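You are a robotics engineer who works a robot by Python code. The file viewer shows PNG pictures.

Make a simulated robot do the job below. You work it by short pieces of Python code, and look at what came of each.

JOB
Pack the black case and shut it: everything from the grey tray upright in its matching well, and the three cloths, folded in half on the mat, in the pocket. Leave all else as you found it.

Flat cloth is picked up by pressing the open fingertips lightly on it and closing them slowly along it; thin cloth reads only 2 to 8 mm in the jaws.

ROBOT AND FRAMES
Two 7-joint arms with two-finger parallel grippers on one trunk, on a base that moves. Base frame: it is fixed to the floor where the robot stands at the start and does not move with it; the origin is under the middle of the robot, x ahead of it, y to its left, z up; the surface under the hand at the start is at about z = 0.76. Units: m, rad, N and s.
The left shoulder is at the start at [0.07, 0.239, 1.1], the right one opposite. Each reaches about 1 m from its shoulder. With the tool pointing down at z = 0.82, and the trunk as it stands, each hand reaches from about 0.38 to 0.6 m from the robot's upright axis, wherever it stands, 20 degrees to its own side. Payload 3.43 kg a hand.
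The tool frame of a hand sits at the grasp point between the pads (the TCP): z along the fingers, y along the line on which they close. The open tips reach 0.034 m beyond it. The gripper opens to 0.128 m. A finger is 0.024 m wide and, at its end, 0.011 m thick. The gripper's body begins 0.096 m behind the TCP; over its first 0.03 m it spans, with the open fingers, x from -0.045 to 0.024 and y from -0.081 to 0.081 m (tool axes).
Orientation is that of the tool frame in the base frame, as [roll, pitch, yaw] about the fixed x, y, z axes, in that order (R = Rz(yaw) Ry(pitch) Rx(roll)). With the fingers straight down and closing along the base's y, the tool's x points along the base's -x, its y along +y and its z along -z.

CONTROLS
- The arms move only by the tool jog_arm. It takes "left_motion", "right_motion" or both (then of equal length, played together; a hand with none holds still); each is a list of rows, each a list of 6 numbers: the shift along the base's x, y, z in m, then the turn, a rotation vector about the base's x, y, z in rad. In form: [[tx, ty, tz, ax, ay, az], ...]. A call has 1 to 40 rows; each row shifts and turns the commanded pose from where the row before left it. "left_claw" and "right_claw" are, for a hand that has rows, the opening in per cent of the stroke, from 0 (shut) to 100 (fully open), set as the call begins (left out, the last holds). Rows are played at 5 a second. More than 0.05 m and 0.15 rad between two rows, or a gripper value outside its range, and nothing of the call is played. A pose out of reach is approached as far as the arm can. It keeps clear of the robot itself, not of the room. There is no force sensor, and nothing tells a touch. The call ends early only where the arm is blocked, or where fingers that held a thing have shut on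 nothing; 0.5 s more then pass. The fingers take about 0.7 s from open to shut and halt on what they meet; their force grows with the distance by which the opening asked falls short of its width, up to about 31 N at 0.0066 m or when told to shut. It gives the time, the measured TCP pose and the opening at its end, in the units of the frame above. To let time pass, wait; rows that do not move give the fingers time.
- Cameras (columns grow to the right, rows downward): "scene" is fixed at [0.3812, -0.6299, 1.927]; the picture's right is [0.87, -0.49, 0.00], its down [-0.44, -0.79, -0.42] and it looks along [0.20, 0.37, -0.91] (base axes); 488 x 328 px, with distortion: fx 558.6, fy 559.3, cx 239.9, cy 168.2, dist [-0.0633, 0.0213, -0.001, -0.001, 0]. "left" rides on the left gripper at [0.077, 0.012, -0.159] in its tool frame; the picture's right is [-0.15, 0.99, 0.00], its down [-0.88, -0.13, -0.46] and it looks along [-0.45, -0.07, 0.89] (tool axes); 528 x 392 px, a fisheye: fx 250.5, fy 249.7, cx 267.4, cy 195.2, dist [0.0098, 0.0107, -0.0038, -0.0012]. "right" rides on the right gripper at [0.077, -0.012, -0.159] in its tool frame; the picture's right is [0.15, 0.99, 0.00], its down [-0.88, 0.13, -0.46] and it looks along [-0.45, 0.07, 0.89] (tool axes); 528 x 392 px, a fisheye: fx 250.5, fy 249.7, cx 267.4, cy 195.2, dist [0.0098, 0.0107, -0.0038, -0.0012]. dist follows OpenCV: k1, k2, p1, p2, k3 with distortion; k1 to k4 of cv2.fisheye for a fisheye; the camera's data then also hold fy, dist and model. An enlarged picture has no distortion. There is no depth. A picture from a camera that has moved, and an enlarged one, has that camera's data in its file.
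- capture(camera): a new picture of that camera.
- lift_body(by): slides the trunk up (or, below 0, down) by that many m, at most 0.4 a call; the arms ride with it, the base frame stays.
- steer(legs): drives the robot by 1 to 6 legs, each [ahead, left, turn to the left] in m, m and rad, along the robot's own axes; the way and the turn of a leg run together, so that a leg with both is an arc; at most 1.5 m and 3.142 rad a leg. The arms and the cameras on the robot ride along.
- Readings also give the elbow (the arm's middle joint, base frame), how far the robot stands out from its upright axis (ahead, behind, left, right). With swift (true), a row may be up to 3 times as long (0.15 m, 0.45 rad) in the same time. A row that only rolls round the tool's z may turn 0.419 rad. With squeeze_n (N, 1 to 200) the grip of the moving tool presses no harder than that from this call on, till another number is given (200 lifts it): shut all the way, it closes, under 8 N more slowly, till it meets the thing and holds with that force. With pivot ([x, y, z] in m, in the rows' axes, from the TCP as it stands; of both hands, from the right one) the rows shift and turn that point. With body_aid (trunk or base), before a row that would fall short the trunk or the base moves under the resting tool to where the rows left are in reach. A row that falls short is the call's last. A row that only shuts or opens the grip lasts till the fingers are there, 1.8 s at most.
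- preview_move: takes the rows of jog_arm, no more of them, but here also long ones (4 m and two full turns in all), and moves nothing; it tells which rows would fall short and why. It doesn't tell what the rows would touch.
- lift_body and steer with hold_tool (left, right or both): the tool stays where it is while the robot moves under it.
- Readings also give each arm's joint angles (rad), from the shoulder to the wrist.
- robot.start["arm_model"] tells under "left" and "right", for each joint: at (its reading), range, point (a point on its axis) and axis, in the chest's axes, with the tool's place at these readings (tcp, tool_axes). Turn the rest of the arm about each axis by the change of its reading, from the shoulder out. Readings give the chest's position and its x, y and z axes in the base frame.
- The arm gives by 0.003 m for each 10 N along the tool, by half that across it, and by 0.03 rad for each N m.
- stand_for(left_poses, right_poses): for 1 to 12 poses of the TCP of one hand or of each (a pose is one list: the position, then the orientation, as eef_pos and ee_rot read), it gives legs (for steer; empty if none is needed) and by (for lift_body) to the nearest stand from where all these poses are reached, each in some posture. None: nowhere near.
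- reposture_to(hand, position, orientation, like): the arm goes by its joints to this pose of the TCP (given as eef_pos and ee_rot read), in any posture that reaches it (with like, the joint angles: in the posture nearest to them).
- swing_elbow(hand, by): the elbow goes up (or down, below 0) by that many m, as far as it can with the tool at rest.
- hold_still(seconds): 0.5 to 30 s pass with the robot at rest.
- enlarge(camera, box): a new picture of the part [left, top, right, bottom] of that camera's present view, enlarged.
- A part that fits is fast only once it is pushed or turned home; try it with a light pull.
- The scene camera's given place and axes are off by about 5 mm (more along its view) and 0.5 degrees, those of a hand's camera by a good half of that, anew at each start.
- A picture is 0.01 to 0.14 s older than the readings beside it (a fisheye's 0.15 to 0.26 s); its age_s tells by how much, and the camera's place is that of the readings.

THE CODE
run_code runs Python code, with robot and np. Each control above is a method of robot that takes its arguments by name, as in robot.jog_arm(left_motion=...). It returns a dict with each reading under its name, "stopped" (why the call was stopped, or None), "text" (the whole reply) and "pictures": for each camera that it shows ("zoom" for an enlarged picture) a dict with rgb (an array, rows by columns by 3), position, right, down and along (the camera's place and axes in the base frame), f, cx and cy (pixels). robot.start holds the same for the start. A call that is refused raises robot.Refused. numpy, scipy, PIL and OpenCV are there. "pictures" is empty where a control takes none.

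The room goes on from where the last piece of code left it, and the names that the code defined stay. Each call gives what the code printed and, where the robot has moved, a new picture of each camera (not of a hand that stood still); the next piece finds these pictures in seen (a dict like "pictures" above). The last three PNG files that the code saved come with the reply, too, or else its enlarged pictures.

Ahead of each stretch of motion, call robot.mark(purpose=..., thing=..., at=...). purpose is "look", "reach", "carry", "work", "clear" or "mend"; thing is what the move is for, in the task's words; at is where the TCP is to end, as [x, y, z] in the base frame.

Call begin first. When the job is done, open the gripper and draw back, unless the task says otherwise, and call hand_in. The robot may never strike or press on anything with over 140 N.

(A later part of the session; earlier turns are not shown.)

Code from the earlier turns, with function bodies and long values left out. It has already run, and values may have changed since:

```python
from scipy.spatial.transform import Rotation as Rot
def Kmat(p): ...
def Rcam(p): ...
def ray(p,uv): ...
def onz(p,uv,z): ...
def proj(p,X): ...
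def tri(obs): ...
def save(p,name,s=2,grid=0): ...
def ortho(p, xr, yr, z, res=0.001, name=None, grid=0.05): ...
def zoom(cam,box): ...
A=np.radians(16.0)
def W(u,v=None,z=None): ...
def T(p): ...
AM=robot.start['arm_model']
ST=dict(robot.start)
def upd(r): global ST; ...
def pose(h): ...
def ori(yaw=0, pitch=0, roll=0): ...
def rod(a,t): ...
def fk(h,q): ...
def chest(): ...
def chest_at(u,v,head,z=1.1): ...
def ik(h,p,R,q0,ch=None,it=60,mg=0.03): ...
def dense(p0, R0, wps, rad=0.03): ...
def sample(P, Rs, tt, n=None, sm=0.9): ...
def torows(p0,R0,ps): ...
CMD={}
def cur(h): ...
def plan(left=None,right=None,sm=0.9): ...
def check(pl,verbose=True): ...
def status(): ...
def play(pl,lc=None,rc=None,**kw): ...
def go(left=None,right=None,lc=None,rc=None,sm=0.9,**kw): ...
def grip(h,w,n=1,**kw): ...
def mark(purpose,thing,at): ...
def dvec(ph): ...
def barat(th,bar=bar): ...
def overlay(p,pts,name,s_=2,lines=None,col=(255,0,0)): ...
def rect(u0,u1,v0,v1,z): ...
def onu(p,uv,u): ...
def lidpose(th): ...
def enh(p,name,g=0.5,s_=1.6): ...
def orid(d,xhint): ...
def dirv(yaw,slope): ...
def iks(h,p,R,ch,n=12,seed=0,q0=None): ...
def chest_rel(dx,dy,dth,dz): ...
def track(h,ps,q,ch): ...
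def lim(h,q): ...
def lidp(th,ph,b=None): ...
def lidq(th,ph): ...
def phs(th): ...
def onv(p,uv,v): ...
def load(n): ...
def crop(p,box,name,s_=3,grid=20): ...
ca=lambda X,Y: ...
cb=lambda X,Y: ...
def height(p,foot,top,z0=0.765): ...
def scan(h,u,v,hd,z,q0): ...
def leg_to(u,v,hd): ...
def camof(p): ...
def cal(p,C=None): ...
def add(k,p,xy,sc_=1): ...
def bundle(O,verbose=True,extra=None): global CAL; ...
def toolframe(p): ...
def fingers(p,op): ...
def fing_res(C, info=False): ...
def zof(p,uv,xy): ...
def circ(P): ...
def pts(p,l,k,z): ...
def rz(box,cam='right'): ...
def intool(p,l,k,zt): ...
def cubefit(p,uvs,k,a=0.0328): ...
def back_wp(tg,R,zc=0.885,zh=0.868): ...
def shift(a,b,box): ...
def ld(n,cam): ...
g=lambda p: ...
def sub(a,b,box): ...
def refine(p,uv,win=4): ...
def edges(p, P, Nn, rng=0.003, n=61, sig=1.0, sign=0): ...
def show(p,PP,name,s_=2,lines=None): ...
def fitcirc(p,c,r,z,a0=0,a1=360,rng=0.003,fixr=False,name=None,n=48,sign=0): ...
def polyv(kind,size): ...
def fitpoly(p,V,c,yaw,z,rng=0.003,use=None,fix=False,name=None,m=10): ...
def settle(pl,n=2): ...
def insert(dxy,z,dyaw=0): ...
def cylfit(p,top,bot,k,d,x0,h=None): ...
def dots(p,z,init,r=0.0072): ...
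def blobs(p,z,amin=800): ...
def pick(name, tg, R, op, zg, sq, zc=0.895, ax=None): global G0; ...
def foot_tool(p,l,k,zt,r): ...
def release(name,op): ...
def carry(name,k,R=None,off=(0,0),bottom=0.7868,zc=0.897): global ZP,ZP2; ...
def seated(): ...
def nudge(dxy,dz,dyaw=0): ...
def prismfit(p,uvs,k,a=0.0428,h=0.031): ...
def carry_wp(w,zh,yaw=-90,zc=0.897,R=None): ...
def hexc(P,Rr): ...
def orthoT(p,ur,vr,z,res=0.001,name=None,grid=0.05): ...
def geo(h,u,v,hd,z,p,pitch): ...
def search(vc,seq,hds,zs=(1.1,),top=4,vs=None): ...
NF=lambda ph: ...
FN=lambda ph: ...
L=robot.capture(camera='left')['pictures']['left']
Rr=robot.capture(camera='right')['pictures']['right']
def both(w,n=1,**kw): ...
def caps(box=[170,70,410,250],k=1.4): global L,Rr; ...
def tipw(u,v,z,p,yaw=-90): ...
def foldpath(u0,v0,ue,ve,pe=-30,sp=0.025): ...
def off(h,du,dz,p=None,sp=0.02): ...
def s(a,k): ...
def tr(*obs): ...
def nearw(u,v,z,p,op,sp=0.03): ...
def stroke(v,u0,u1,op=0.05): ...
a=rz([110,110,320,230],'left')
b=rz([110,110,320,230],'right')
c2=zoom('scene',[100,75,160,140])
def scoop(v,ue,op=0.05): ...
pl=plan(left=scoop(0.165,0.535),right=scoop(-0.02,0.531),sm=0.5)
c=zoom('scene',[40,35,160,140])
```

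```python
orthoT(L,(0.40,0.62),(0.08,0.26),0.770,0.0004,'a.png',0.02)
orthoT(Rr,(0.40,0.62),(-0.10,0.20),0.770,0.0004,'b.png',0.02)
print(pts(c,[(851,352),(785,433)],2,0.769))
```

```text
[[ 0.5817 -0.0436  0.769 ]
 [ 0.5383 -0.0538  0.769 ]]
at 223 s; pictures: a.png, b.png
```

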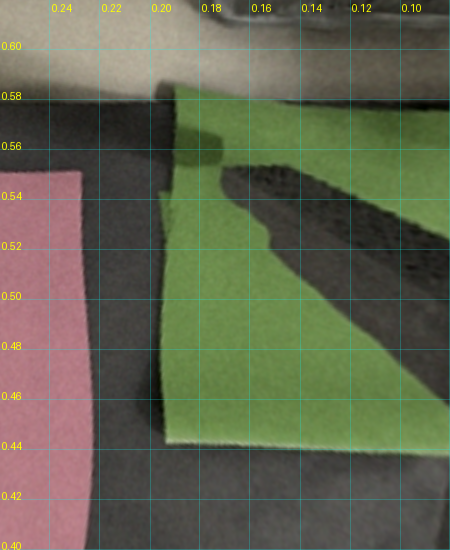

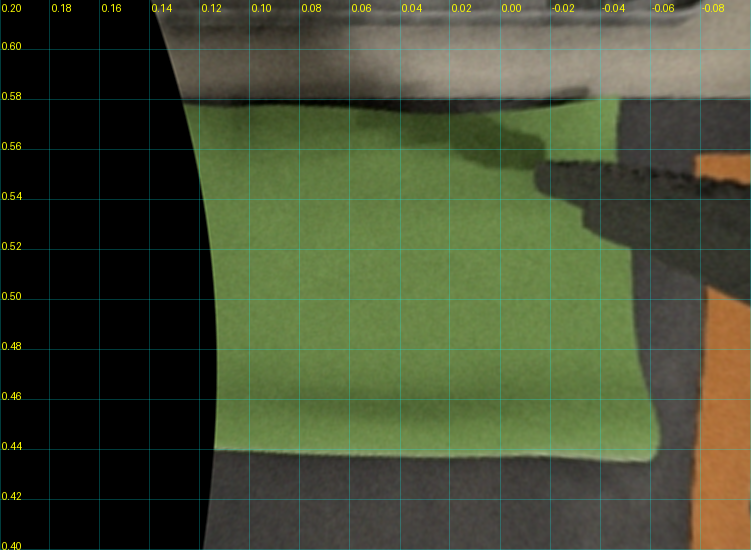

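```python
R9=ori(-90)
def down(u,v,z,zh=0.83): return [(W(u,v,zh),R9,0.035),(W(u,v,z+0.006),R9,0.02),(W(u,v,z),R9,0.005)]
pl=plan(left=down(0.467,0.167,0.8035),right=down(0.462,-0.025,0.8035),sm=0.7)
mark('mend','green cloth',pl['left'][-1][0])
play(pl,lc=0.08,rc=0.08);status()
```

```text
left T [0.4663 0.1674 0.8039] open 0.0804 elbow [0.287 0.415 1.19 ] q [ 1.86  0.6  -2.13  2.01  1.62 -1.11 -0.5 ] dev [-0.7  0.4  0.4] 0.003
right T [ 0.4613 -0.0246  0.8035] open 0.0797 elbow [ 0.554 -0.345  1.097] q [ 1.57  0.32 -1.74  2.02 -1.66  1.42  0.4 ] dev [-0.7  0.4 -0. ] 0.003
t 224.6 base [-0.004  -0.1425] head 15.3 chest z 1.1022 stopped None
at 225 s; pictures: scene, right, left
```

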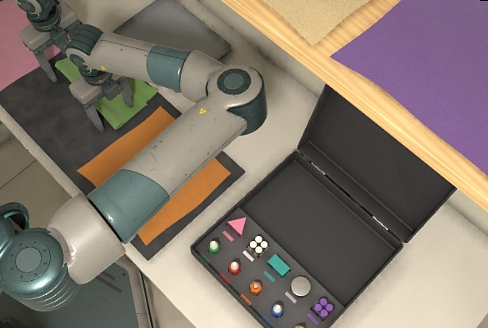

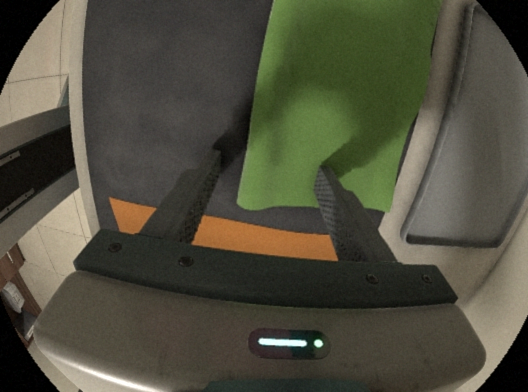

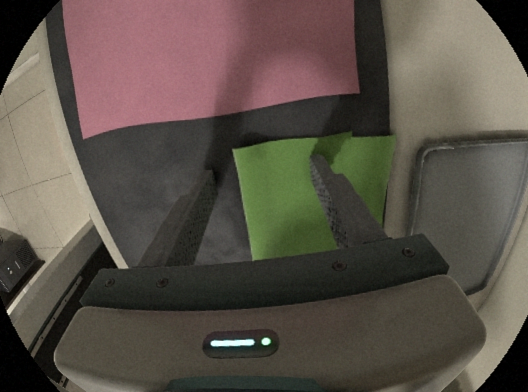

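```python
pl=plan(left=[(W(0.467,0.167,0.8022),R9,0.002),(W(0.426,0.168,0.8022),R9,0.009)],right=[(W(0.462,-0.025,0.8022),R9,0.002),(W(0.422,-0.025,0.8022),R9,0.009)],sm=0.5)
mark('mend','green cloth',pl['left'][-1][0])
play(settle(pl,1));status();caps([170,90,410,230])
orthoT(L,(0.38,0.60),(0.08,0.26),0.770,0.0004,'b.png',0.02)
orthoT(Rr,(0.38,0.60),(-0.10,0.20),0.770,0.0004,'c.png',0.02)
```

```text
left T [0.4257 0.1687 0.8032] open 0.0805 elbow [0.27  0.428 1.194] q [ 1.89  0.65 -2.17  2.15  1.57 -1.1  -0.41] dev [-0.3  0.7  1. ] 0.002
right T [ 0.4223 -0.0246  0.8022] open 0.0798 elbow [ 0.554 -0.332  1.092] q [ 1.57  0.29 -1.74  2.11 -1.67  1.43  0.53] dev [ 0.3  0.4 -0. ] 0.009
t 226.4 base [-0.004  -0.1425] head 15.3 chest z 1.0974 stopped None
at 226 s; pictures: scene, right, left, a.png, b.png, c.png
```

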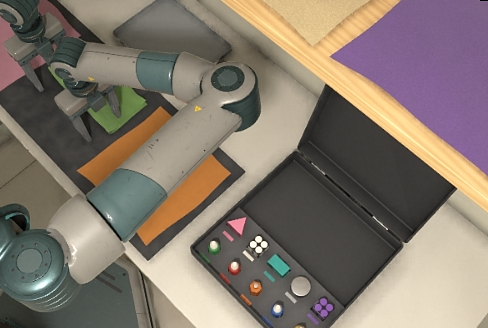

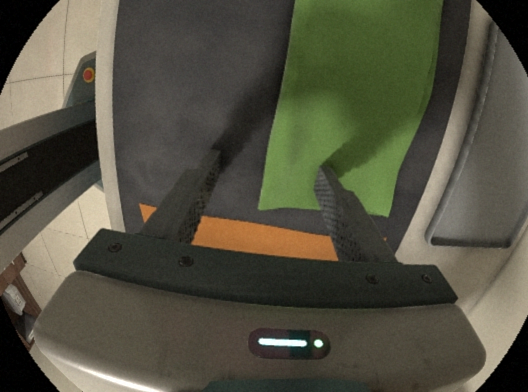

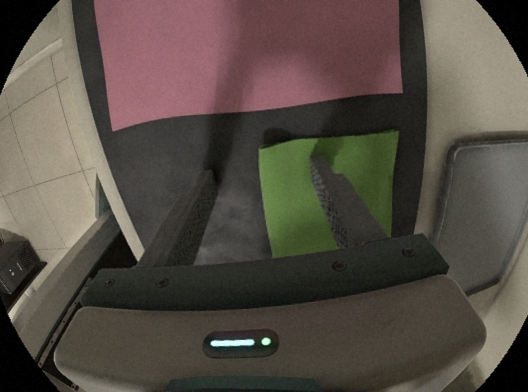

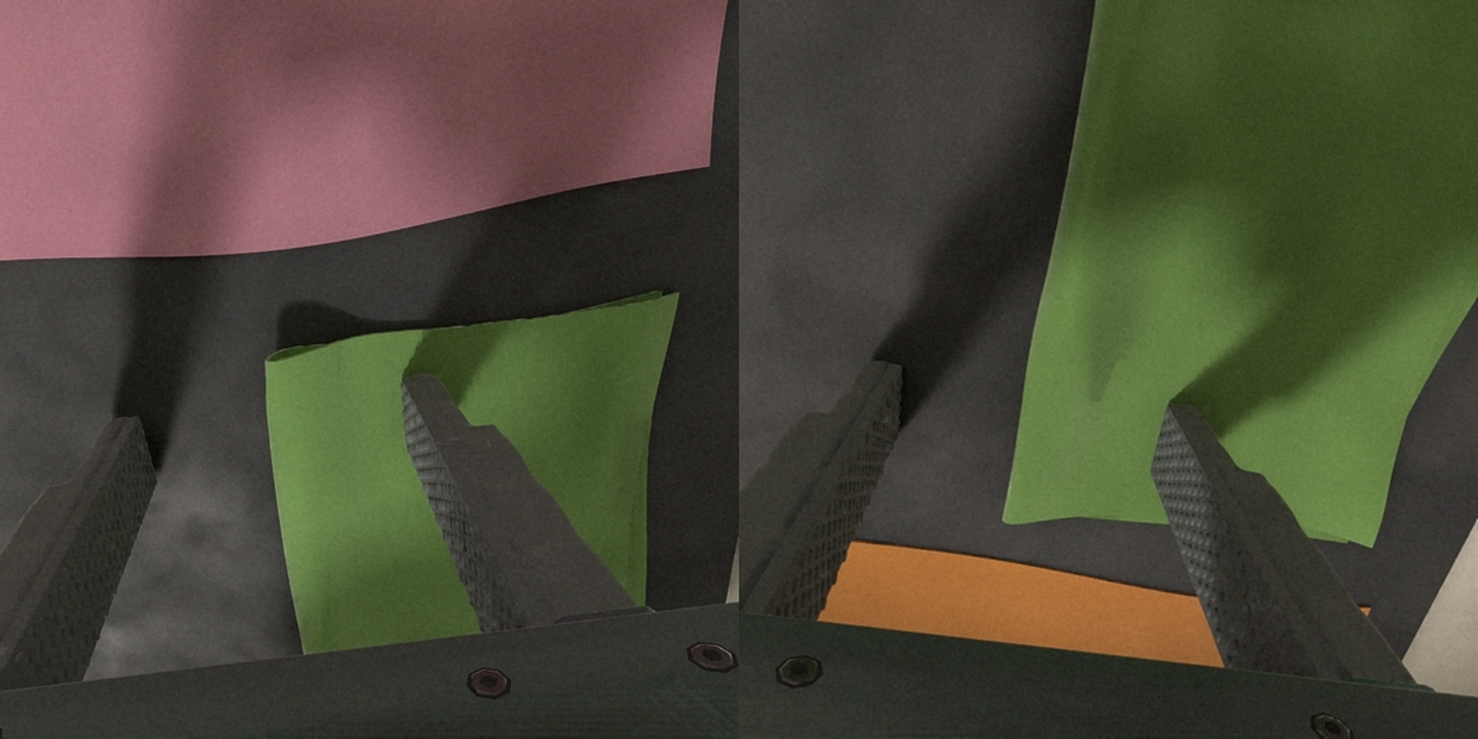

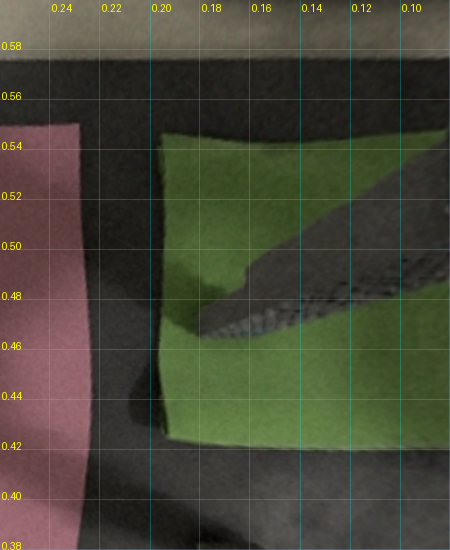

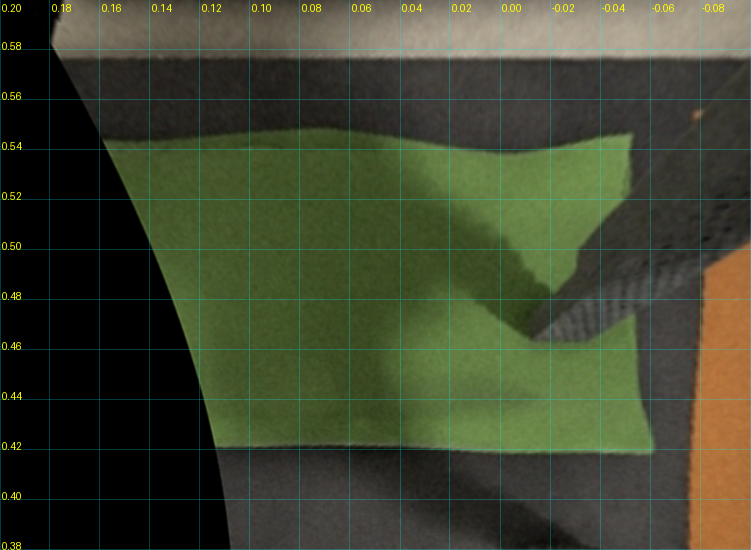

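```python
mark('reach','green cloth',W(0.431,0.167,0.802))
pl=plan(left=[(W(0.426,0.168,0.822),R9,0.012),(W(0.431,0.168,0.824),R9,0.012)],right=[(W(0.422,-0.025,0.822),R9,0.012),(W(0.429,-0.025,0.824),R9,0.012)],sm=0.5)
play(pl);status()
c=zoom('scene',[40,35,160,140]);save(c,'b.png',2)
pl=plan(left=[(W(0.431,0.168,0.822),R9,0.001),(W(0.431,0.168,0.808),R9,0.012),(W(0.431,0.168,0.8018),R9,0.005)],right=[(W(0.429,-0.025,0.822),R9,0.001),(W(0.429,-0.025,0.808),R9,0.012),(W(0.429,-0.025,0.8013),R9,0.005)],sm=0.5)
play(pl,lc=0.033,rc=0.033);status();caps([190,100,350,220])
```

```text
left T [0.4306 0.1687 0.8247] open 0.0804 elbow [0.266 0.428 1.205] q [ 1.92  0.65 -2.14  2.14  1.63 -1.13 -0.44] dev [-0.4  0.7  0.7] 0.002
right T [ 0.4287 -0.0245  0.8238] open 0.0797 elbow [ 0.554 -0.335  1.11 ] q [ 1.61  0.3  -1.72  2.1  -1.61  1.43  0.5 ] dev [-0.3  0.5 -0.2] 0.003
t 227.7 base [-0.004  -0.1425] head 15.3 chest z 1.0977 stopped None
left T [0.4305 0.169  0.8029] open 0.0329 elbow [0.272 0.429 1.191] q [ 1.88  0.65 -2.15  2.13  1.58 -1.11 -0.43] dev [-0.5  1.   1.1] 0.003
right T [ 0.4287 -0.0248  0.8025] open 0.0328 elbow [ 0.554 -0.334  1.095] q [ 1.58  0.3  -1.75  2.09 -1.66  1.42  0.5 ] dev [-0.3  0.2  1.2] 0.005
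t 229.6 base [-0.004  -0.1425] head 15.3 chest z 1.0979 stopped None
at 230 s; pictures: scene, right, left, b.png, a.png
```

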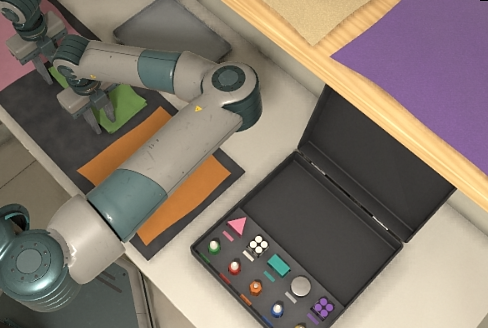

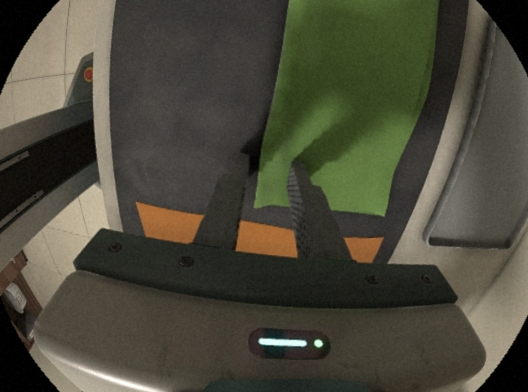

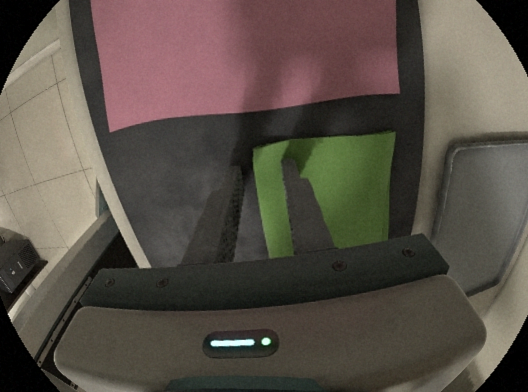

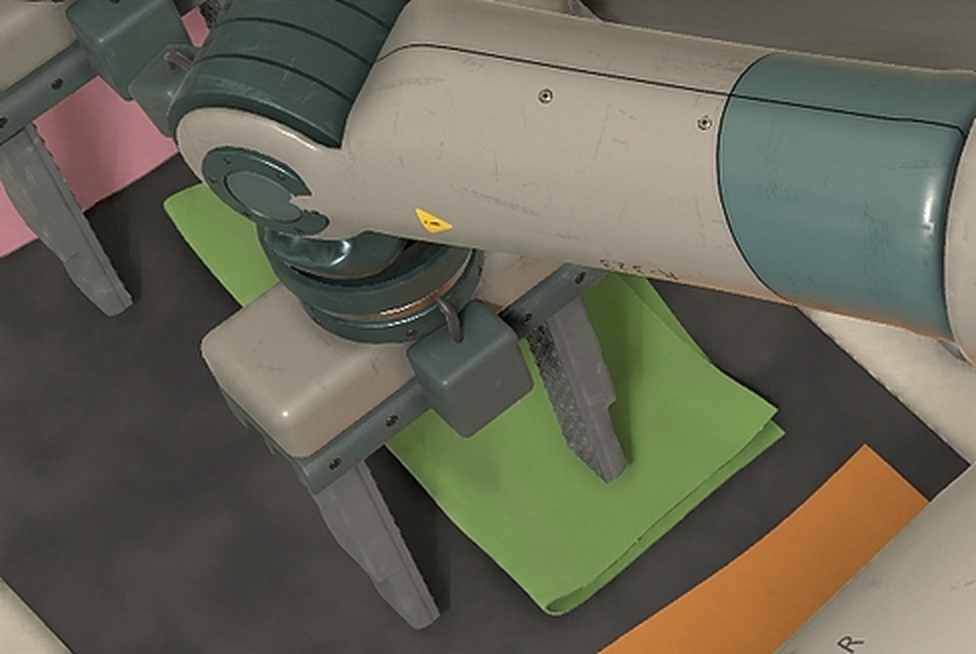

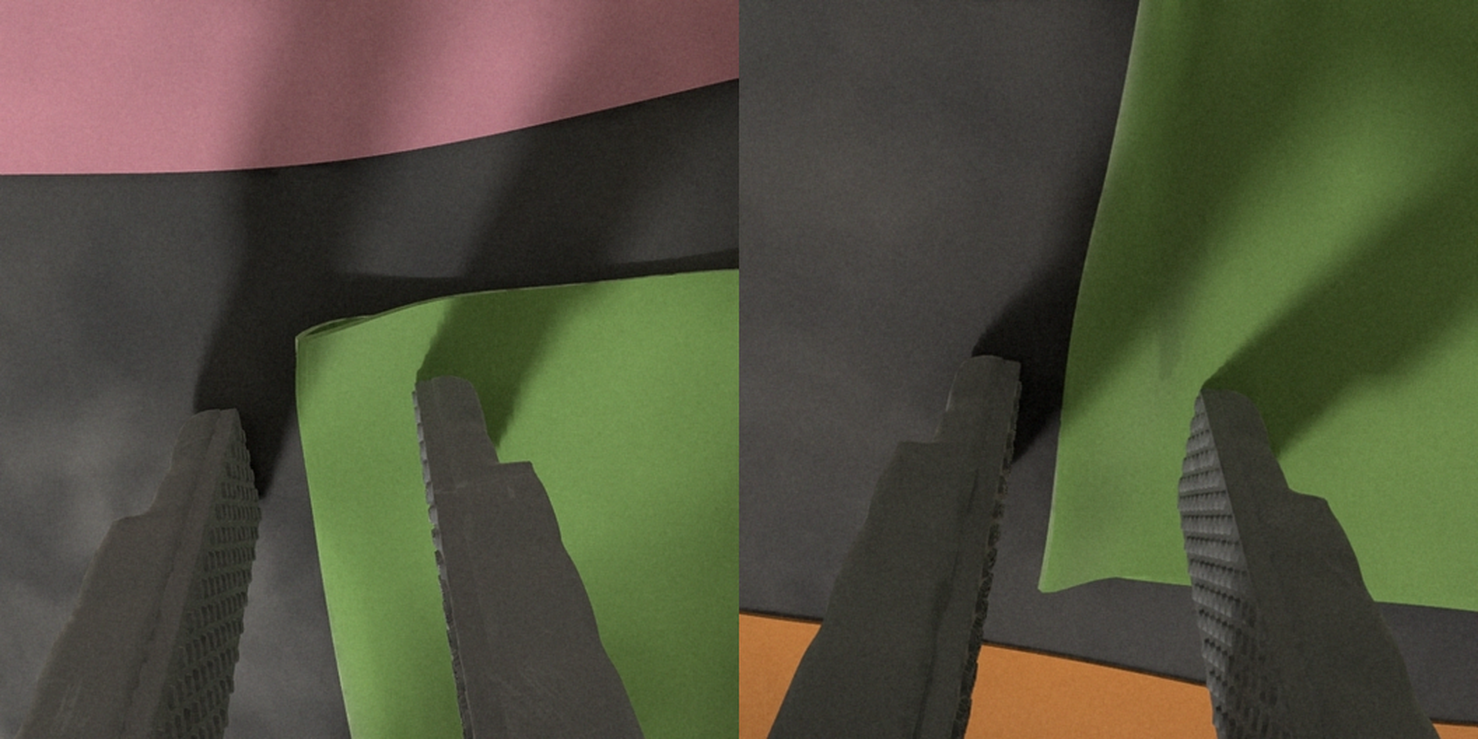

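```python
mark('work','green cloth',W(0.438,0.168,0.802))
pl={h:[(cur(h)[0]+W(0.007*k/6,0,0),cur(h)[1]) for k in (0.3,1,2,3,4,5,6,6,6)] for h in('left','right')}
play(pl,lc=0,rc=0,squeeze_n=7);status();caps([190,90,400,230])
orthoT(L,(0.38,0.60),(0.08,0.26),0.770,0.0004,'b.png',0.02)
c=zoom('scene',[70,60,160,140]);save(c,'c.png',2)
```

```text
left T [0.4357 0.1685 0.8037] open 0.0024 elbow [0.273 0.427 1.189] q [ 1.88  0.64 -2.15  2.11  1.6  -1.11 -0.45] dev [-2.3  0.5  1.9] 0.008
right T [ 0.4345 -0.0243  0.8025] open 0.0104 elbow [ 0.555 -0.337  1.094] q [ 1.57  0.3  -1.74  2.08 -1.66  1.42  0.47] dev [-1.5  0.7  1.2] 0.004
t 233.7 base [-0.0041 -0.1426] head 15.3 chest z 1.0977 stopped None
at 234 s; pictures: scene, right, left, a.png, b.png, c.png
```

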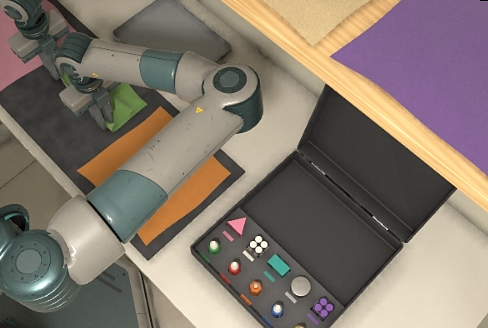

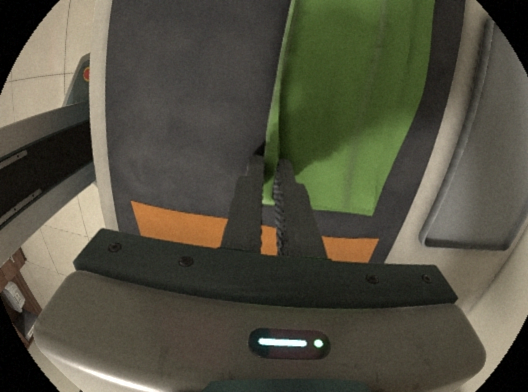

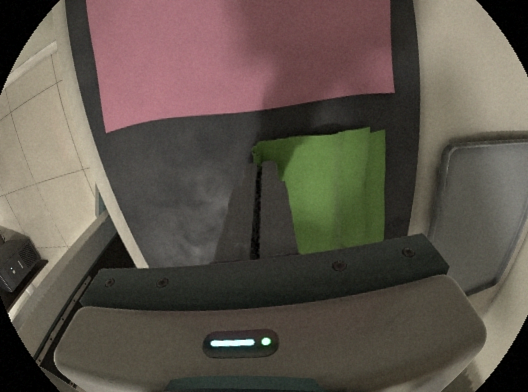

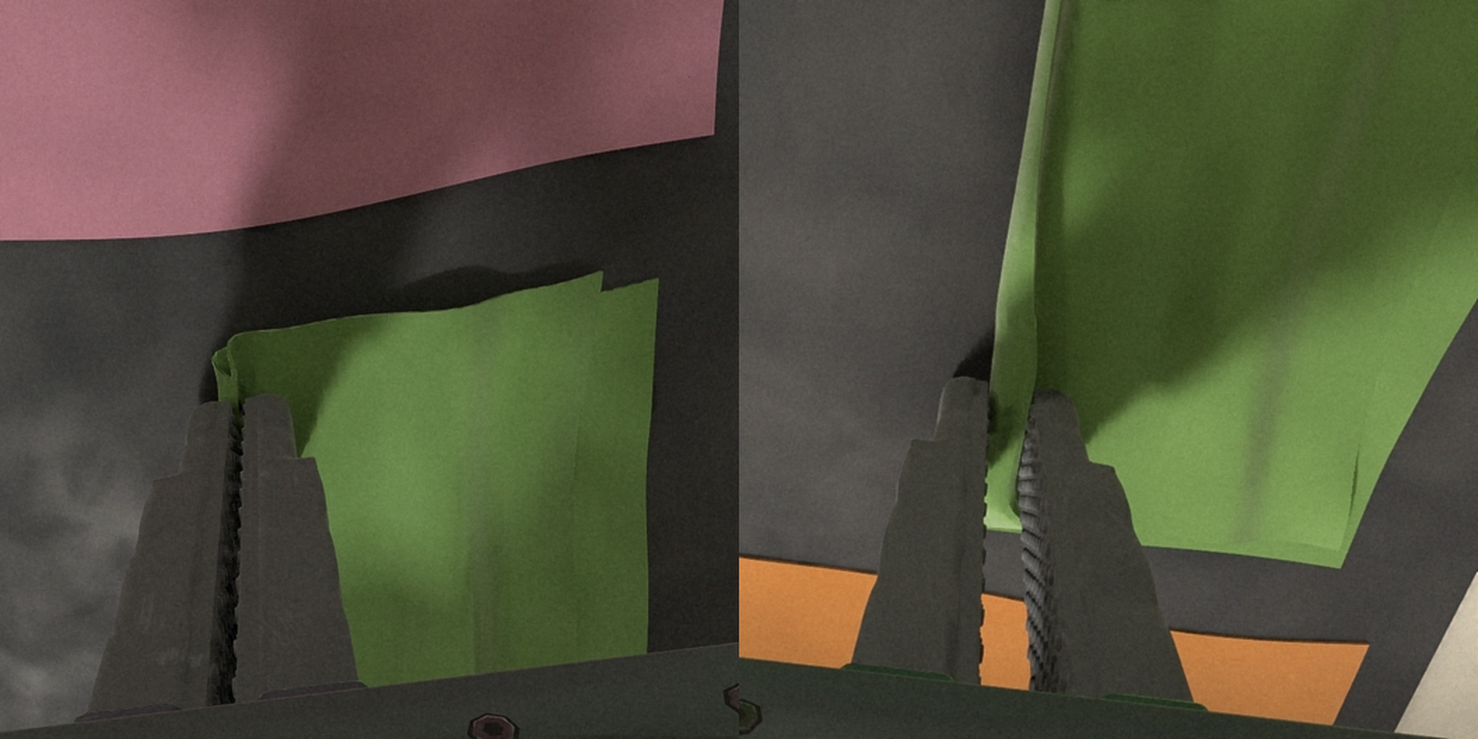

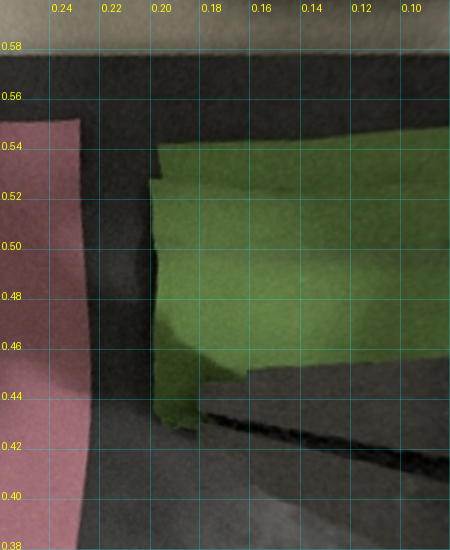

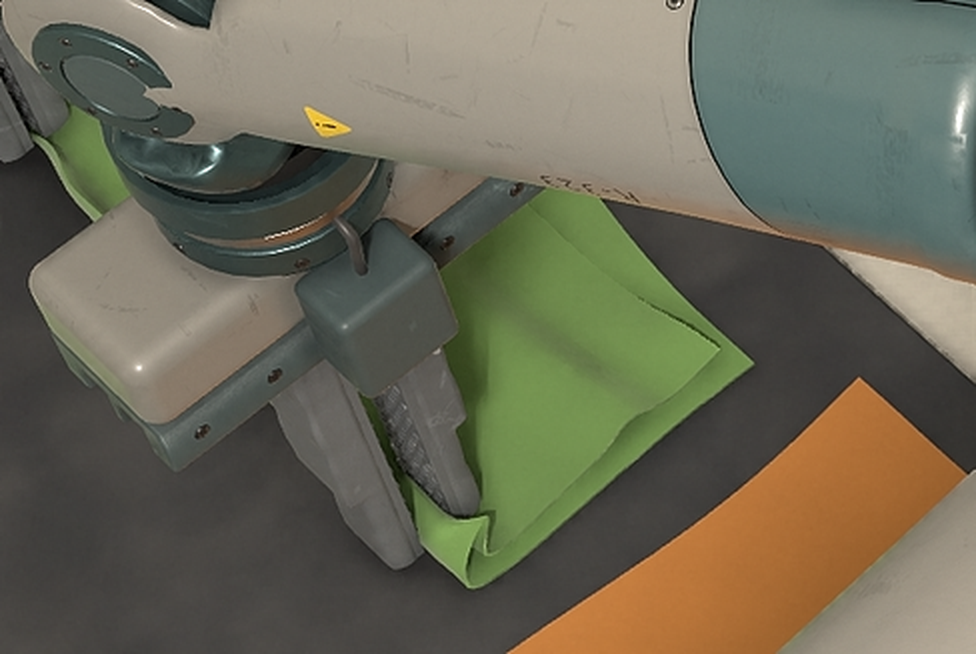

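```python
def basepose():
    b=ST['robot x, y, heading'];t=T([b[0],b[1],0]);return t[0],t[1],np.degrees(b[2]-A)
def ride(p,R,s_from,s_to):
    # pose that (p,R) has after the base goes from s_from to s_to
    Z=Rot.from_euler('z',np.radians(s_to[2]-s_from[2]));o0=W(s_from[0],s_from[1],0);o1=W(s_to[0],s_to[1],0)
    return o1+Z.apply(p-o0),Z*R
def simpath(h,q,p0,R0,wps,stand,z=1.098):
    ps=sample(*dense(p0,R0,wps));ch=chest_at(*stand,z);rg=np.array(AM[h]['range']);er=0;mg=9;E=[];Wr=[]
    for p,R in ps:
        q,e,P=ik(h,p,R,q,ch);er=max(er,e);mg=min(mg,(q-rg[:,0]).min(),(rg[:,1]-q).min());E.append(T(P[3]));Wr.append(T(P[5]))
    return q,er,mg,np.array(E),np.array(Wr),ps
def laypath(v,u_t=0.66,Lh=0.108,zf=0.767,pe=25):
    return [(*tipw(u_t+0.004,v,zf+Lh+0.055,18),0.035),(*tipw(u_t+0.004,v,zf+Lh+0.006,20),0.02),(*tipw(u_t-0.02,v,zf+Lh-0.014,20),0.015),(*tipw(u_t-0.065,v,zf+0.058,22),0.02),(*tipw(u_t-Lh+0.002,v,zf+0.018,pe),0.015)]
S0=basepose();hs=0.0965
for S1,ur in [((0.0,-0.2,-20),0.55),((0.0,-0.2,-20),0.50),((0.0,-0.28,-12),0.52),((0.03,-0.25,-15),0.52),((0.03,-0.3,-10),0.52),((0.03,-0.4,0),0.52),((0.04,-0.35,-5),0.52),((0.04,-0.2,-15),0.52)]:
    print(S1,ur)
    for h,sg in(('left',1),('right',-1)):
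        p0,R0=cur(h);v=-0.56+sg*hs
        p1,R1=tipw(ur,v,0.97,8);pa,Ra=ride(p1,R1,S1,S0)
        q,e1,m1,E1,W1,_=simpath(h,ST[h+'_joint angles'],p0,R0,[(p0+W(0.03,0,0.13),R0),(pa,Ra)],S0)
        q,e2,m2,E2,W2,_=simpath(h,q,p1,R1,laypath(v),S1)
        print('  ',h,'pre',T(pa).round(3),'err %.4f %.4f mg %.2f %.2f'%(e1,e2,m1,m2),'elb max',E1.max(0).round(2),E2.max(0).round(2),E2.min(0).round(2),'q',q.round(2))
```

```text
(0.0, -0.2, -20) 0.55
   left pre [ 0.593 -0.043  1.004] err 0.0000 0.0001 mg 0.43 0.28 elb max [0.36 0.42 1.31] [ 0.51 -0.13  1.31] [ 0.49 -0.2   1.24] q [ 1.96 -0.13 -2.25  1.7   1.5  -1.05  0.6 ]
   right pre [ 0.705 -0.2    1.004] err 0.0000 0.0001 mg 0.39 0.41 elb max [ 0.55 -0.34  1.18] [ 0.26 -0.77  1.17] [ 0.16 -0.84  1.07] q [ 1.47  0.87 -1.63  1.88 -1.96  1.13 -0.83]
(0.0, -0.2, -20) 0.5
   left pre [ 0.552 -0.072  1.004] err 0.0000 0.0002 mg 0.43 0.28 elb max [0.35 0.42 1.32] [ 0.51 -0.14  1.32] [ 0.48 -0.2   1.24] q [ 1.96 -0.13 -2.25  1.7   1.5  -1.05  0.6 ]
   right pre [ 0.664 -0.229  1.004] err 0.0000 0.0001 mg 0.38 0.39 elb max [ 0.55 -0.34  1.18] [ 0.26 -0.77  1.17] [ 0.16 -0.84  1.07] q [ 1.47  0.87 -1.62  1.88 -1.96  1.13 -0.83]
(0.0, -0.28, -12) 0.52
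   left pre [ 0.538 -0.069  1.004] err 0.0000 0.0001 mg 0.43 0.29 elb max [0.35 0.42 1.33] [ 0.5  -0.14  1.32] [ 0.47 -0.21  1.25] q [ 1.97 -0.11 -2.22  1.82  1.4  -1.03  0.6 ]
   right pre [ 0.626 -0.241  1.004] err 0.0000 0.0001 mg 0.37 0.38 elb max [ 0.55 -0.34  1.18] [ 0.3  -0.85  1.17] [ 0.21 -0.91  1.07] q [ 1.48  0.95 -1.66  2.08 -2.06  1.21 -0.55]
(0.03, -0.25, -15) 0.52
   left pre [ 0.523 -0.082  1.004] err 0.0000 0.0001 mg 0.43 0.25 elb max [0.35 0.42 1.33] [ 0.53 -0.14  1.33] [ 0.5  -0.22  1.25] q [ 1.99 -0.15 -2.22  1.84  1.43 -1.05  0.69]
   right pre [ 0.62  -0.249  1.004] err 0.0000 0.0001 mg 0.37 0.38 elb max [ 0.55 -0.34  1.18] [ 0.29 -0.84  1.17] [ 0.2  -0.89  1.07] q [ 1.47  0.98 -1.65  2.1  -2.05  1.19 -0.61]
(0.03, -0.3, -10) 0.52
   left pre [ 0.505 -0.083  1.004] err 0.0000 0.0001 mg 0.43 0.27 elb max [0.34 0.42 1.34] [ 0.52 -0.14  1.33] [ 0.49 -0.22  1.25] q [ 1.99 -0.13 -2.21  1.92  1.37 -1.05  0.69]
   right pre [ 0.587 -0.258  1.004] err 0.0000 0.0001 mg 0.36 0.30 elb max [ 0.55 -0.34  1.18] [ 0.32 -0.88  1.17] [ 0.24 -0.93  1.07] q [ 1.47  1.01 -1.67  2.22 -2.11  1.25 -0.44]
(0.03, -0.4, 0) 0.52
   left pre [ 0.481 -0.076  1.004] err 0.0000 0.0001 mg 0.43 0.34 elb max [0.34 0.42 1.34] [ 0.49 -0.14  1.34] [ 0.45 -0.21  1.25] q [ 1.97 -0.06 -2.18  2.03  1.24 -1.05  0.62]
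   right pre [ 0.532 -0.262  1.004] err 0.0000 0.0002 mg 0.30 0.12 elb max [ 0.55 -0.34  1.19] [ 0.4  -0.94  1.18] [ 0.35 -0.98  1.07] q [ 1.49  1.   -1.72  2.39 -2.19  1.4  -0.1 ]
(0.04, -0.35, -5) 0.52
   left pre [ 0.481 -0.084  1.004] err 0.0000 0.0001 mg 0.43 0.29 elb max [0.34 0.42 1.34] [ 0.51 -0.14  1.34] [ 0.48 -0.22  1.26] q [ 1.99 -0.11 -2.19  2.    1.3  -1.05  0.7 ]
   right pre [ 0.548 -0.265  1.004] err 0.0000 0.0001 mg 0.35 0.17 elb max [ 0.55 -0.34  1.19] [ 0.36 -0.92  1.18] [ 0.3  -0.96  1.07] q [ 1.48  1.03 -1.7   2.34 -2.17  1.33 -0.25]
(0.04, -0.2, -15) 0.52
   left pre [ 0.539 -0.13   1.004] err 0.0000 0.0001 mg 0.33 0.14 elb max [0.36 0.42 1.32] [ 0.53 -0.14  1.32] [ 0.5  -0.21  1.25] q [ 1.99 -0.26 -2.22  1.71  1.53 -1.03  0.64]
   right pre [ 0.637 -0.297  1.004] err 0.0000 0.0001 mg 0.35 0.37 elb max [ 0.55 -0.34  1.18] [ 0.28 -0.81  1.17] [ 0.17 -0.86  1.07] q [ 1.46  1.08 -1.63  2.07 -2.01  1.14 -0.75]
at 234 s; pictures: none, as the robot has not moved
```

```python
def shelfd(E): return np.hypot(np.maximum(0.51-E[:,0],0),np.maximum(1.40-E[:,2],0)).min()
for S1,ur,zc in [((0.0,-0.2,-20),0.56,1.098),((-0.04,-0.22,-20),0.56,1.098),((-0.04,-0.3,-15),0.56,1.098),((-0.06,-0.3,-10),0.56,1.098),((-0.04,-0.4,-5),0.56,1.098),((-0.06,-0.45,0),0.56,1.098),((-0.03,-0.25,-25),0.56,1.098),((-0.04,-0.3,-15),0.56,1.04),((-0.04,-0.3,-15),0.56,1.16)]:
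    print(S1,ur,zc)
    for h,sg in(('left',1),('right',-1)):
        p0,R0=cur(h);v=-0.56+sg*hs
        p1,R1=tipw(ur,v,0.945,18);pa,Ra=ride(p1,R1,S1,S0)
        q,e1,m1,E1,W1,_=simpath(h,ST[h+'_joint angles'],p0,R0,[(p0+W(0.03,0,0.11),R0),(pa,Ra)],S0,zc)
        q,e2,m2,E2,W2,_=simpath(h,q,p1,R1,laypath(v),S1,zc)
        print('  ',h,'pre',T(pa).round(3),'err %.4f %.4f mg %.2f %.2f shelf %.3f'%(e1,e2,m1,m2,min(shelfd(E1),shelfd(E2))),'elb max',E1.max(0).round(2),E2.max(0).round(2),E2.min(0).round(2),'q',q.round(2))
```

```text
(0.0, -0.2, -20) 0.56 1.098
   left pre [ 0.597 -0.04   0.977] err 0.0000 0.0001 mg 0.42 0.30 shelf 0.098 elb max [0.36 0.42 1.31] [ 0.52 -0.14  1.3 ] [ 0.49 -0.2   1.23] q [ 1.93 -0.1  -2.2   1.7   1.46 -1.1   0.59]
   right pre [ 0.708 -0.198  0.977] err 0.0000 0.0002 mg 0.46 0.59 shelf 0.231 elb max [ 0.55 -0.34  1.17] [ 0.26 -0.77  1.16] [ 0.16 -0.84  1.08] q [ 1.5   0.87 -1.67  1.88 -1.95  1.11 -0.82]
(-0.04, -0.22, -20) 0.56 1.098
   left pre [ 0.618 -0.001  0.977] err 0.0000 0.0001 mg 0.43 0.35 shelf 0.114 elb max [0.36 0.42 1.3 ] [ 0.49 -0.14  1.3 ] [ 0.47 -0.19  1.22] q [ 1.91 -0.02 -2.21  1.68  1.44 -1.09  0.51]
   right pre [ 0.729 -0.158  0.977] err 0.0000 0.0002 mg 0.46 0.60 shelf 0.231 elb max [ 0.55 -0.34  1.17] [ 0.25 -0.76  1.16] [ 0.16 -0.84  1.08] q [ 1.5   0.77 -1.67  1.77 -1.94  1.11 -0.82]
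(-0.04, -0.3, -15) 0.56 1.098
   left pre [0.587 0.013 0.977] err 0.0000 0.0001 mg 0.43 0.36 shelf 0.109 elb max [0.35 0.42 1.31] [ 0.48 -0.14  1.3 ] [ 0.46 -0.19  1.23] q [ 1.92  0.05 -2.2   1.83  1.34 -1.09  0.53]
   right pre [ 0.685 -0.153  0.977] err 0.0000 0.0002 mg 0.46 0.58 shelf 0.227 elb max [ 0.55 -0.34  1.17] [ 0.29 -0.83  1.17] [ 0.21 -0.9   1.08] q [ 1.52  0.77 -1.7   1.93 -2.03  1.17 -0.57]
(-0.06, -0.3, -10) 0.56 1.098
   left pre [ 0.617 -0.03   0.977] err 0.0000 0.0001 mg 0.43 0.37 shelf 0.138 elb max [0.36 0.42 1.3 ] [ 0.45 -0.14  1.29] [ 0.42 -0.18  1.22] q [ 1.9  -0.03 -2.19  1.7   1.39 -1.05  0.4 ]
   right pre [ 0.699 -0.205  0.977] err 0.0000 0.0002 mg 0.46 0.57 shelf 0.228 elb max [ 0.55 -0.34  1.17] [ 0.29 -0.83  1.17] [ 0.21 -0.9   1.08] q [ 1.52  0.86 -1.7   1.93 -2.03  1.17 -0.56]
(-0.04, -0.4, -5) 0.56 1.098
   left pre [0.571 0.002 0.977] err 0.0000 0.0001 mg 0.43 0.39 shelf 0.129 elb max [0.34 0.42 1.31] [ 0.46 -0.15  1.3 ] [ 0.42 -0.19  1.22] q [ 1.91  0.09 -2.18  1.92  1.25 -1.07  0.45]
   right pre [ 0.638 -0.179  0.977] err 0.0000 0.0002 mg 0.46 0.40 shelf 0.221 elb max [ 0.55 -0.34  1.18] [ 0.34 -0.9   1.18] [ 0.3  -0.96  1.09] q [ 1.54  0.81 -1.74  2.11 -2.11  1.28 -0.25]
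(-0.06, -0.45, 0) 0.56 1.098
   left pre [0.587 0.005 0.977] err 0.0002 0.0001 mg 0.43 0.40 shelf 0.164 elb max [0.34 0.42 1.3 ] [ 0.42 -0.16  1.3 ] [ 0.38 -0.18  1.22] q [ 1.89  0.12 -2.17  1.88  1.24 -1.04  0.32]
   right pre [ 0.638 -0.181  0.977] err 0.0000 0.0002 mg 0.46 0.40 shelf 0.218 elb max [ 0.55 -0.34  1.18] [ 0.36 -0.92  1.18] [ 0.33 -0.97  1.09] q [ 1.55  0.8  -1.76  2.11 -2.12  1.32 -0.15]
(-0.03, -0.25, -25) 0.56 1.098
   left pre [0.576 0.069 0.977] err 0.0001 0.0001 mg 0.43 0.33 shelf 0.092 elb max [0.33 0.42 1.31] [ 0.52 -0.14  1.31] [ 0.5  -0.2   1.23] q [ 1.93  0.13 -2.23  1.87  1.35 -1.13  0.63]
   right pre [ 0.701 -0.078  0.977] err 0.0000 0.0002 mg 0.46 0.60 shelf 0.229 elb max [ 0.55 -0.34  1.17] [ 0.26 -0.77  1.17] [ 0.17 -0.85  1.07] q [ 1.51  0.62 -1.67  1.77 -1.96  1.12 -0.77]
(-0.04, -0.3, -15) 0.56 1.04
   left pre [0.587 0.013 0.977] err 0.0001 0.0001 mg 0.43 0.38 shelf 0.140 elb max [0.33 0.42 1.28] [ 0.47 -0.14  1.28] [ 0.44 -0.18  1.22] q [ 2.04  0.06 -2.18  1.85  1.47 -1.08  0.46]
   right pre [ 0.685 -0.153  0.977] err 0.0001 0.0002 mg 0.40 0.47 shelf 0.258 elb max [ 0.55 -0.34  1.14] [ 0.29 -0.82  1.13] [ 0.21 -0.9   1.04] q [ 1.58  0.78 -1.62  1.95 -1.93  1.27 -0.61]
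(-0.04, -0.3, -15) 0.56 1.16
   left pre [0.587 0.013 0.977] err 0.0000 0.0001 mg 0.38 0.35 shelf 0.082 elb max [0.37 0.42 1.33] [ 0.5  -0.15  1.32] [ 0.48 -0.2   1.23] q [ 1.78  0.05 -2.22  1.79  1.21 -1.11  0.57]
   right pre [ 0.685 -0.153  0.977] err 0.0000 0.0002 mg 0.50 0.63 shelf 0.189 elb max [ 0.55 -0.34  1.21] [ 0.29 -0.83  1.21] [ 0.21 -0.89  1.12] q [ 1.46  0.75 -1.79  1.89 -2.13  1.07 -0.52]
at 234 s; pictures: none, as the robot has not moved
```

```python
S1=(-0.06,-0.30,-10)
def carry_wps(h,S0,S1,ur=0.52,hs=0.0965,zt=0.948,dirn=1):
    sg=1 if h=='left' else -1;p0,R0=cur(h);p1,R1=tipw(ur,-0.56+sg*hs,zt,15);pa,Ra=ride(p1,R1,S1,S0)
    return [(p0+W(0.0,0,0.015),R0,0.01),(p0+W(0.06*dirn,0,0.115),R0,0.03),(pa,Ra,0.035)]
def pairplan(wl,wr,sm=0.9):
    # same time stamps for both hands, so that their distance holds
    D={'left':dense(*cur('left'),wl),'right':dense(*cur('right'),wr)}
    tt=np.r_[0,np.cumsum(np.maximum(np.diff(D['left'][2]),np.diff(D['right'][2])))]
    return {h:sample(d[0],d[1],tt,sm=sm) for h,d in D.items()}
def span(pl): return np.array([np.linalg.norm((a[0]+a[1].apply([0,0,0.034]))-(b[0]+b[1].apply([0,0,0.034]))) for a,b in zip(pl['left'],pl['right'])]).round(4)
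pl=pairplan(carry_wps('left',S0,S1),carry_wps('right',S0,S1))
pl={h:[cur(h)]*2+ps for h,ps in pl.items()}
print(span(pl));check(pl)
```

```text
[0.193  0.193  0.193  0.193  0.193  0.193  0.193  0.1928 0.1915 0.1898 0.1886 0.1881 0.1883 0.1891 0.1906 0.1923 0.193 ]
left 17 rows; ikerr 0.0002 q [ 2.11  0.05 -1.97  1.65  1.84 -1.23  0.08] elbow end [0.361 0.205 1.308] max [0.361 0.426 1.308] wrist max [0.527 0.168 1.209]
right 17 rows; ikerr 0.0001 q [ 1.8   0.85 -1.58  1.88 -1.58  1.5  -0.71] elbow end [ 0.491 -0.561  1.168] max [ 0.553 -0.337  1.173] wrist max [ 0.609 -0.025  1.209]
every row is in reach
at 234 s; pictures: scene
```

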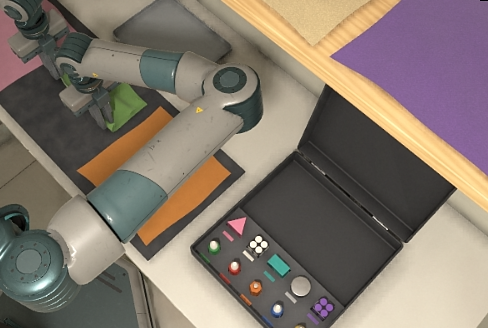

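```python
mark('carry','green cloth',W(0.55,-0.464,0.81))
play(settle(pl,1),lc=0,rc=0,squeeze_n=18);status();caps([150,60,390,240])
c=zoom('scene',[80,50,240,190]);save(c,'c.png',2)
```

```text
left T [ 0.5822 -0.0459  0.9812] open 0.002 elbow [0.358 0.206 1.315] q [ 2.13  0.07 -1.97  1.68  1.84 -1.22  0.09] dev [-0.   0.6  0.4] 0.006
right T [ 0.6642 -0.2213  0.9809] open 0.009 elbow [ 0.492 -0.565  1.17 ] q [ 1.81  0.85 -1.58  1.91 -1.58  1.51 -0.68] dev [-0.4 -0.3  0.1] 0.005
t 238.5 base [-0.004  -0.1425] head 15.3 chest z 1.0984 stopped None
at 239 s; pictures: scene, right, left, a.png, c.png
```

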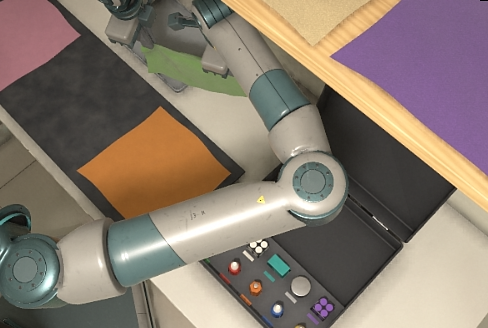

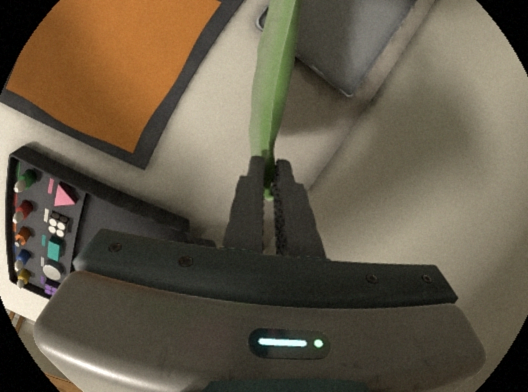

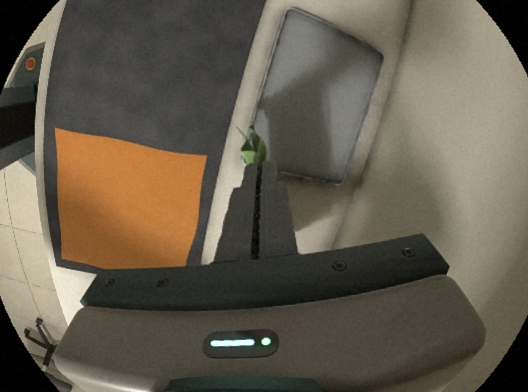

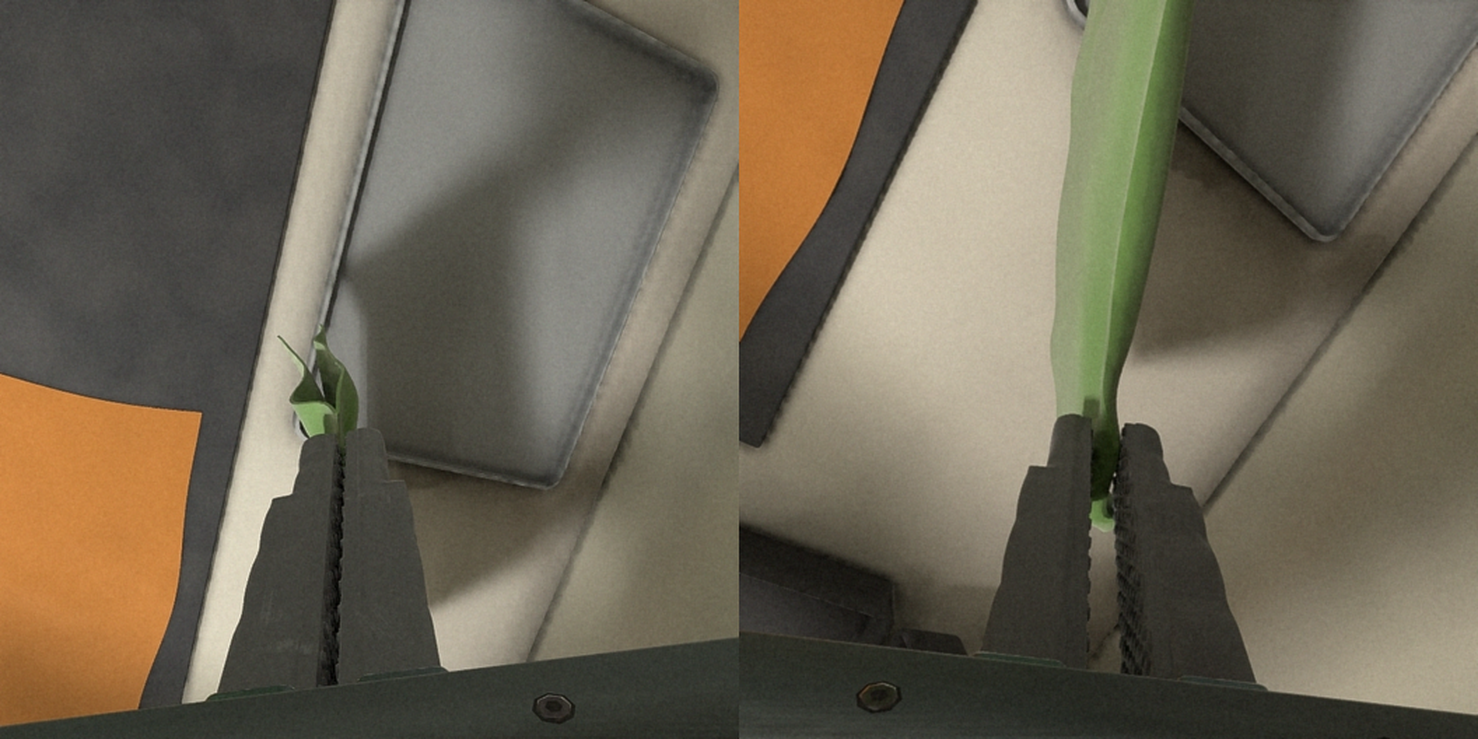

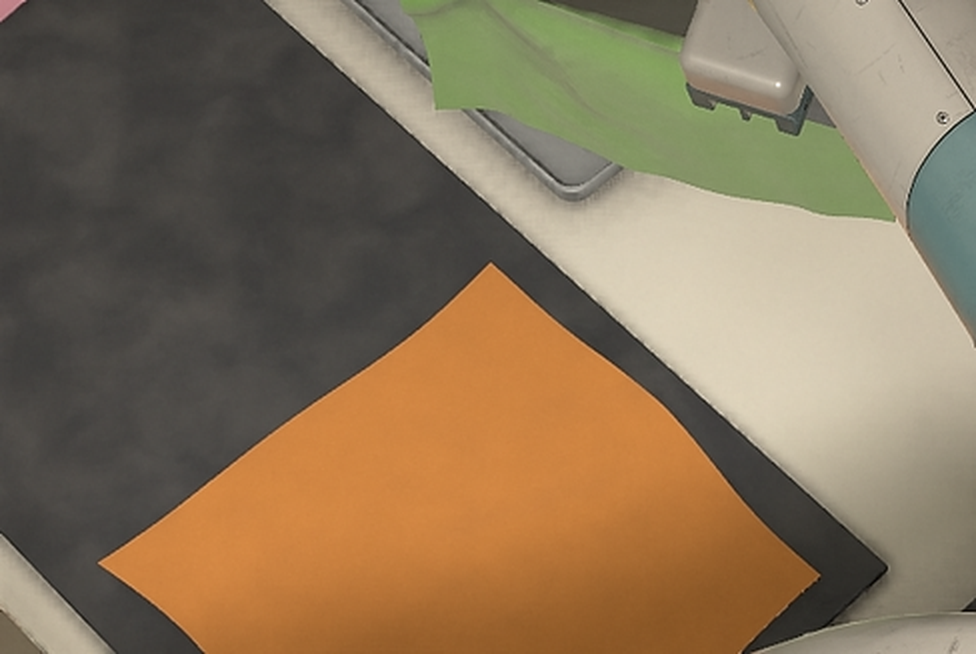

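```python
a=rz([150,60,390,240],'left')
X,e=tri([(cal(a),s((278,336),1.4)),(cal(c),s((437,109),2))]);print('near layer left corner',T(X),e)
for h in('left','right'):
    p,R=pose(h);print(h,'tip',T(p+R.apply([0,0,0.034])))
print(leg_to(*S1))
```

```text
near layer left corner [ 0.5804 -0.0212  0.8238] [0.0005249231324564428, 0.0005249231324562154]
left tip [ 0.5903 -0.0422  0.9484]
right tip [ 0.6724 -0.2175  0.9481]
[-0.06367802850171676, -0.15600815546325944, -0.44128024488034023]
at 239 s; pictures: 369_zoom.png
```

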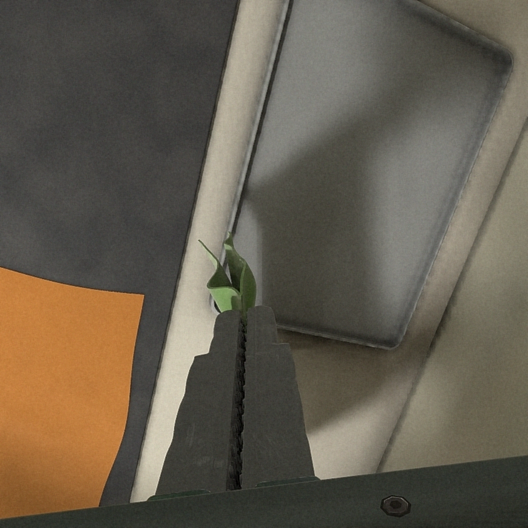

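```python
mark('carry','green cloth',W(0.55,-0.464,0.81))
upd(robot.steer(legs=[leg_to(*S1)]));CMD.clear();status();caps([100,20,440,260])
orthoT(L,(0.42,0.76),(-0.56,-0.34),0.804,0.0005,'b.png',0.02)
orthoT(Rr,(0.42,0.76),(-0.78,-0.50),0.804,0.0005,'c.png',0.02)
```

```text
left T [ 0.5096 -0.4652  0.9814] open 0.002 elbow [ 0.414 -0.141  1.315] q [ 2.13  0.07 -1.97  1.68  1.84 -1.22  0.09] dev  
right T [ 0.5095 -0.6587  0.9808] open 0.009 elbow [ 0.209 -0.894  1.17 ] q [ 1.81  0.85 -1.58  1.9  -1.58  1.51 -0.69] dev  
t 241.1 base [-0.0612 -0.3001] head -10.0 chest z 1.0985 stopped None
at 243 s; pictures: scene, right, left, a.png, b.png, c.png
```

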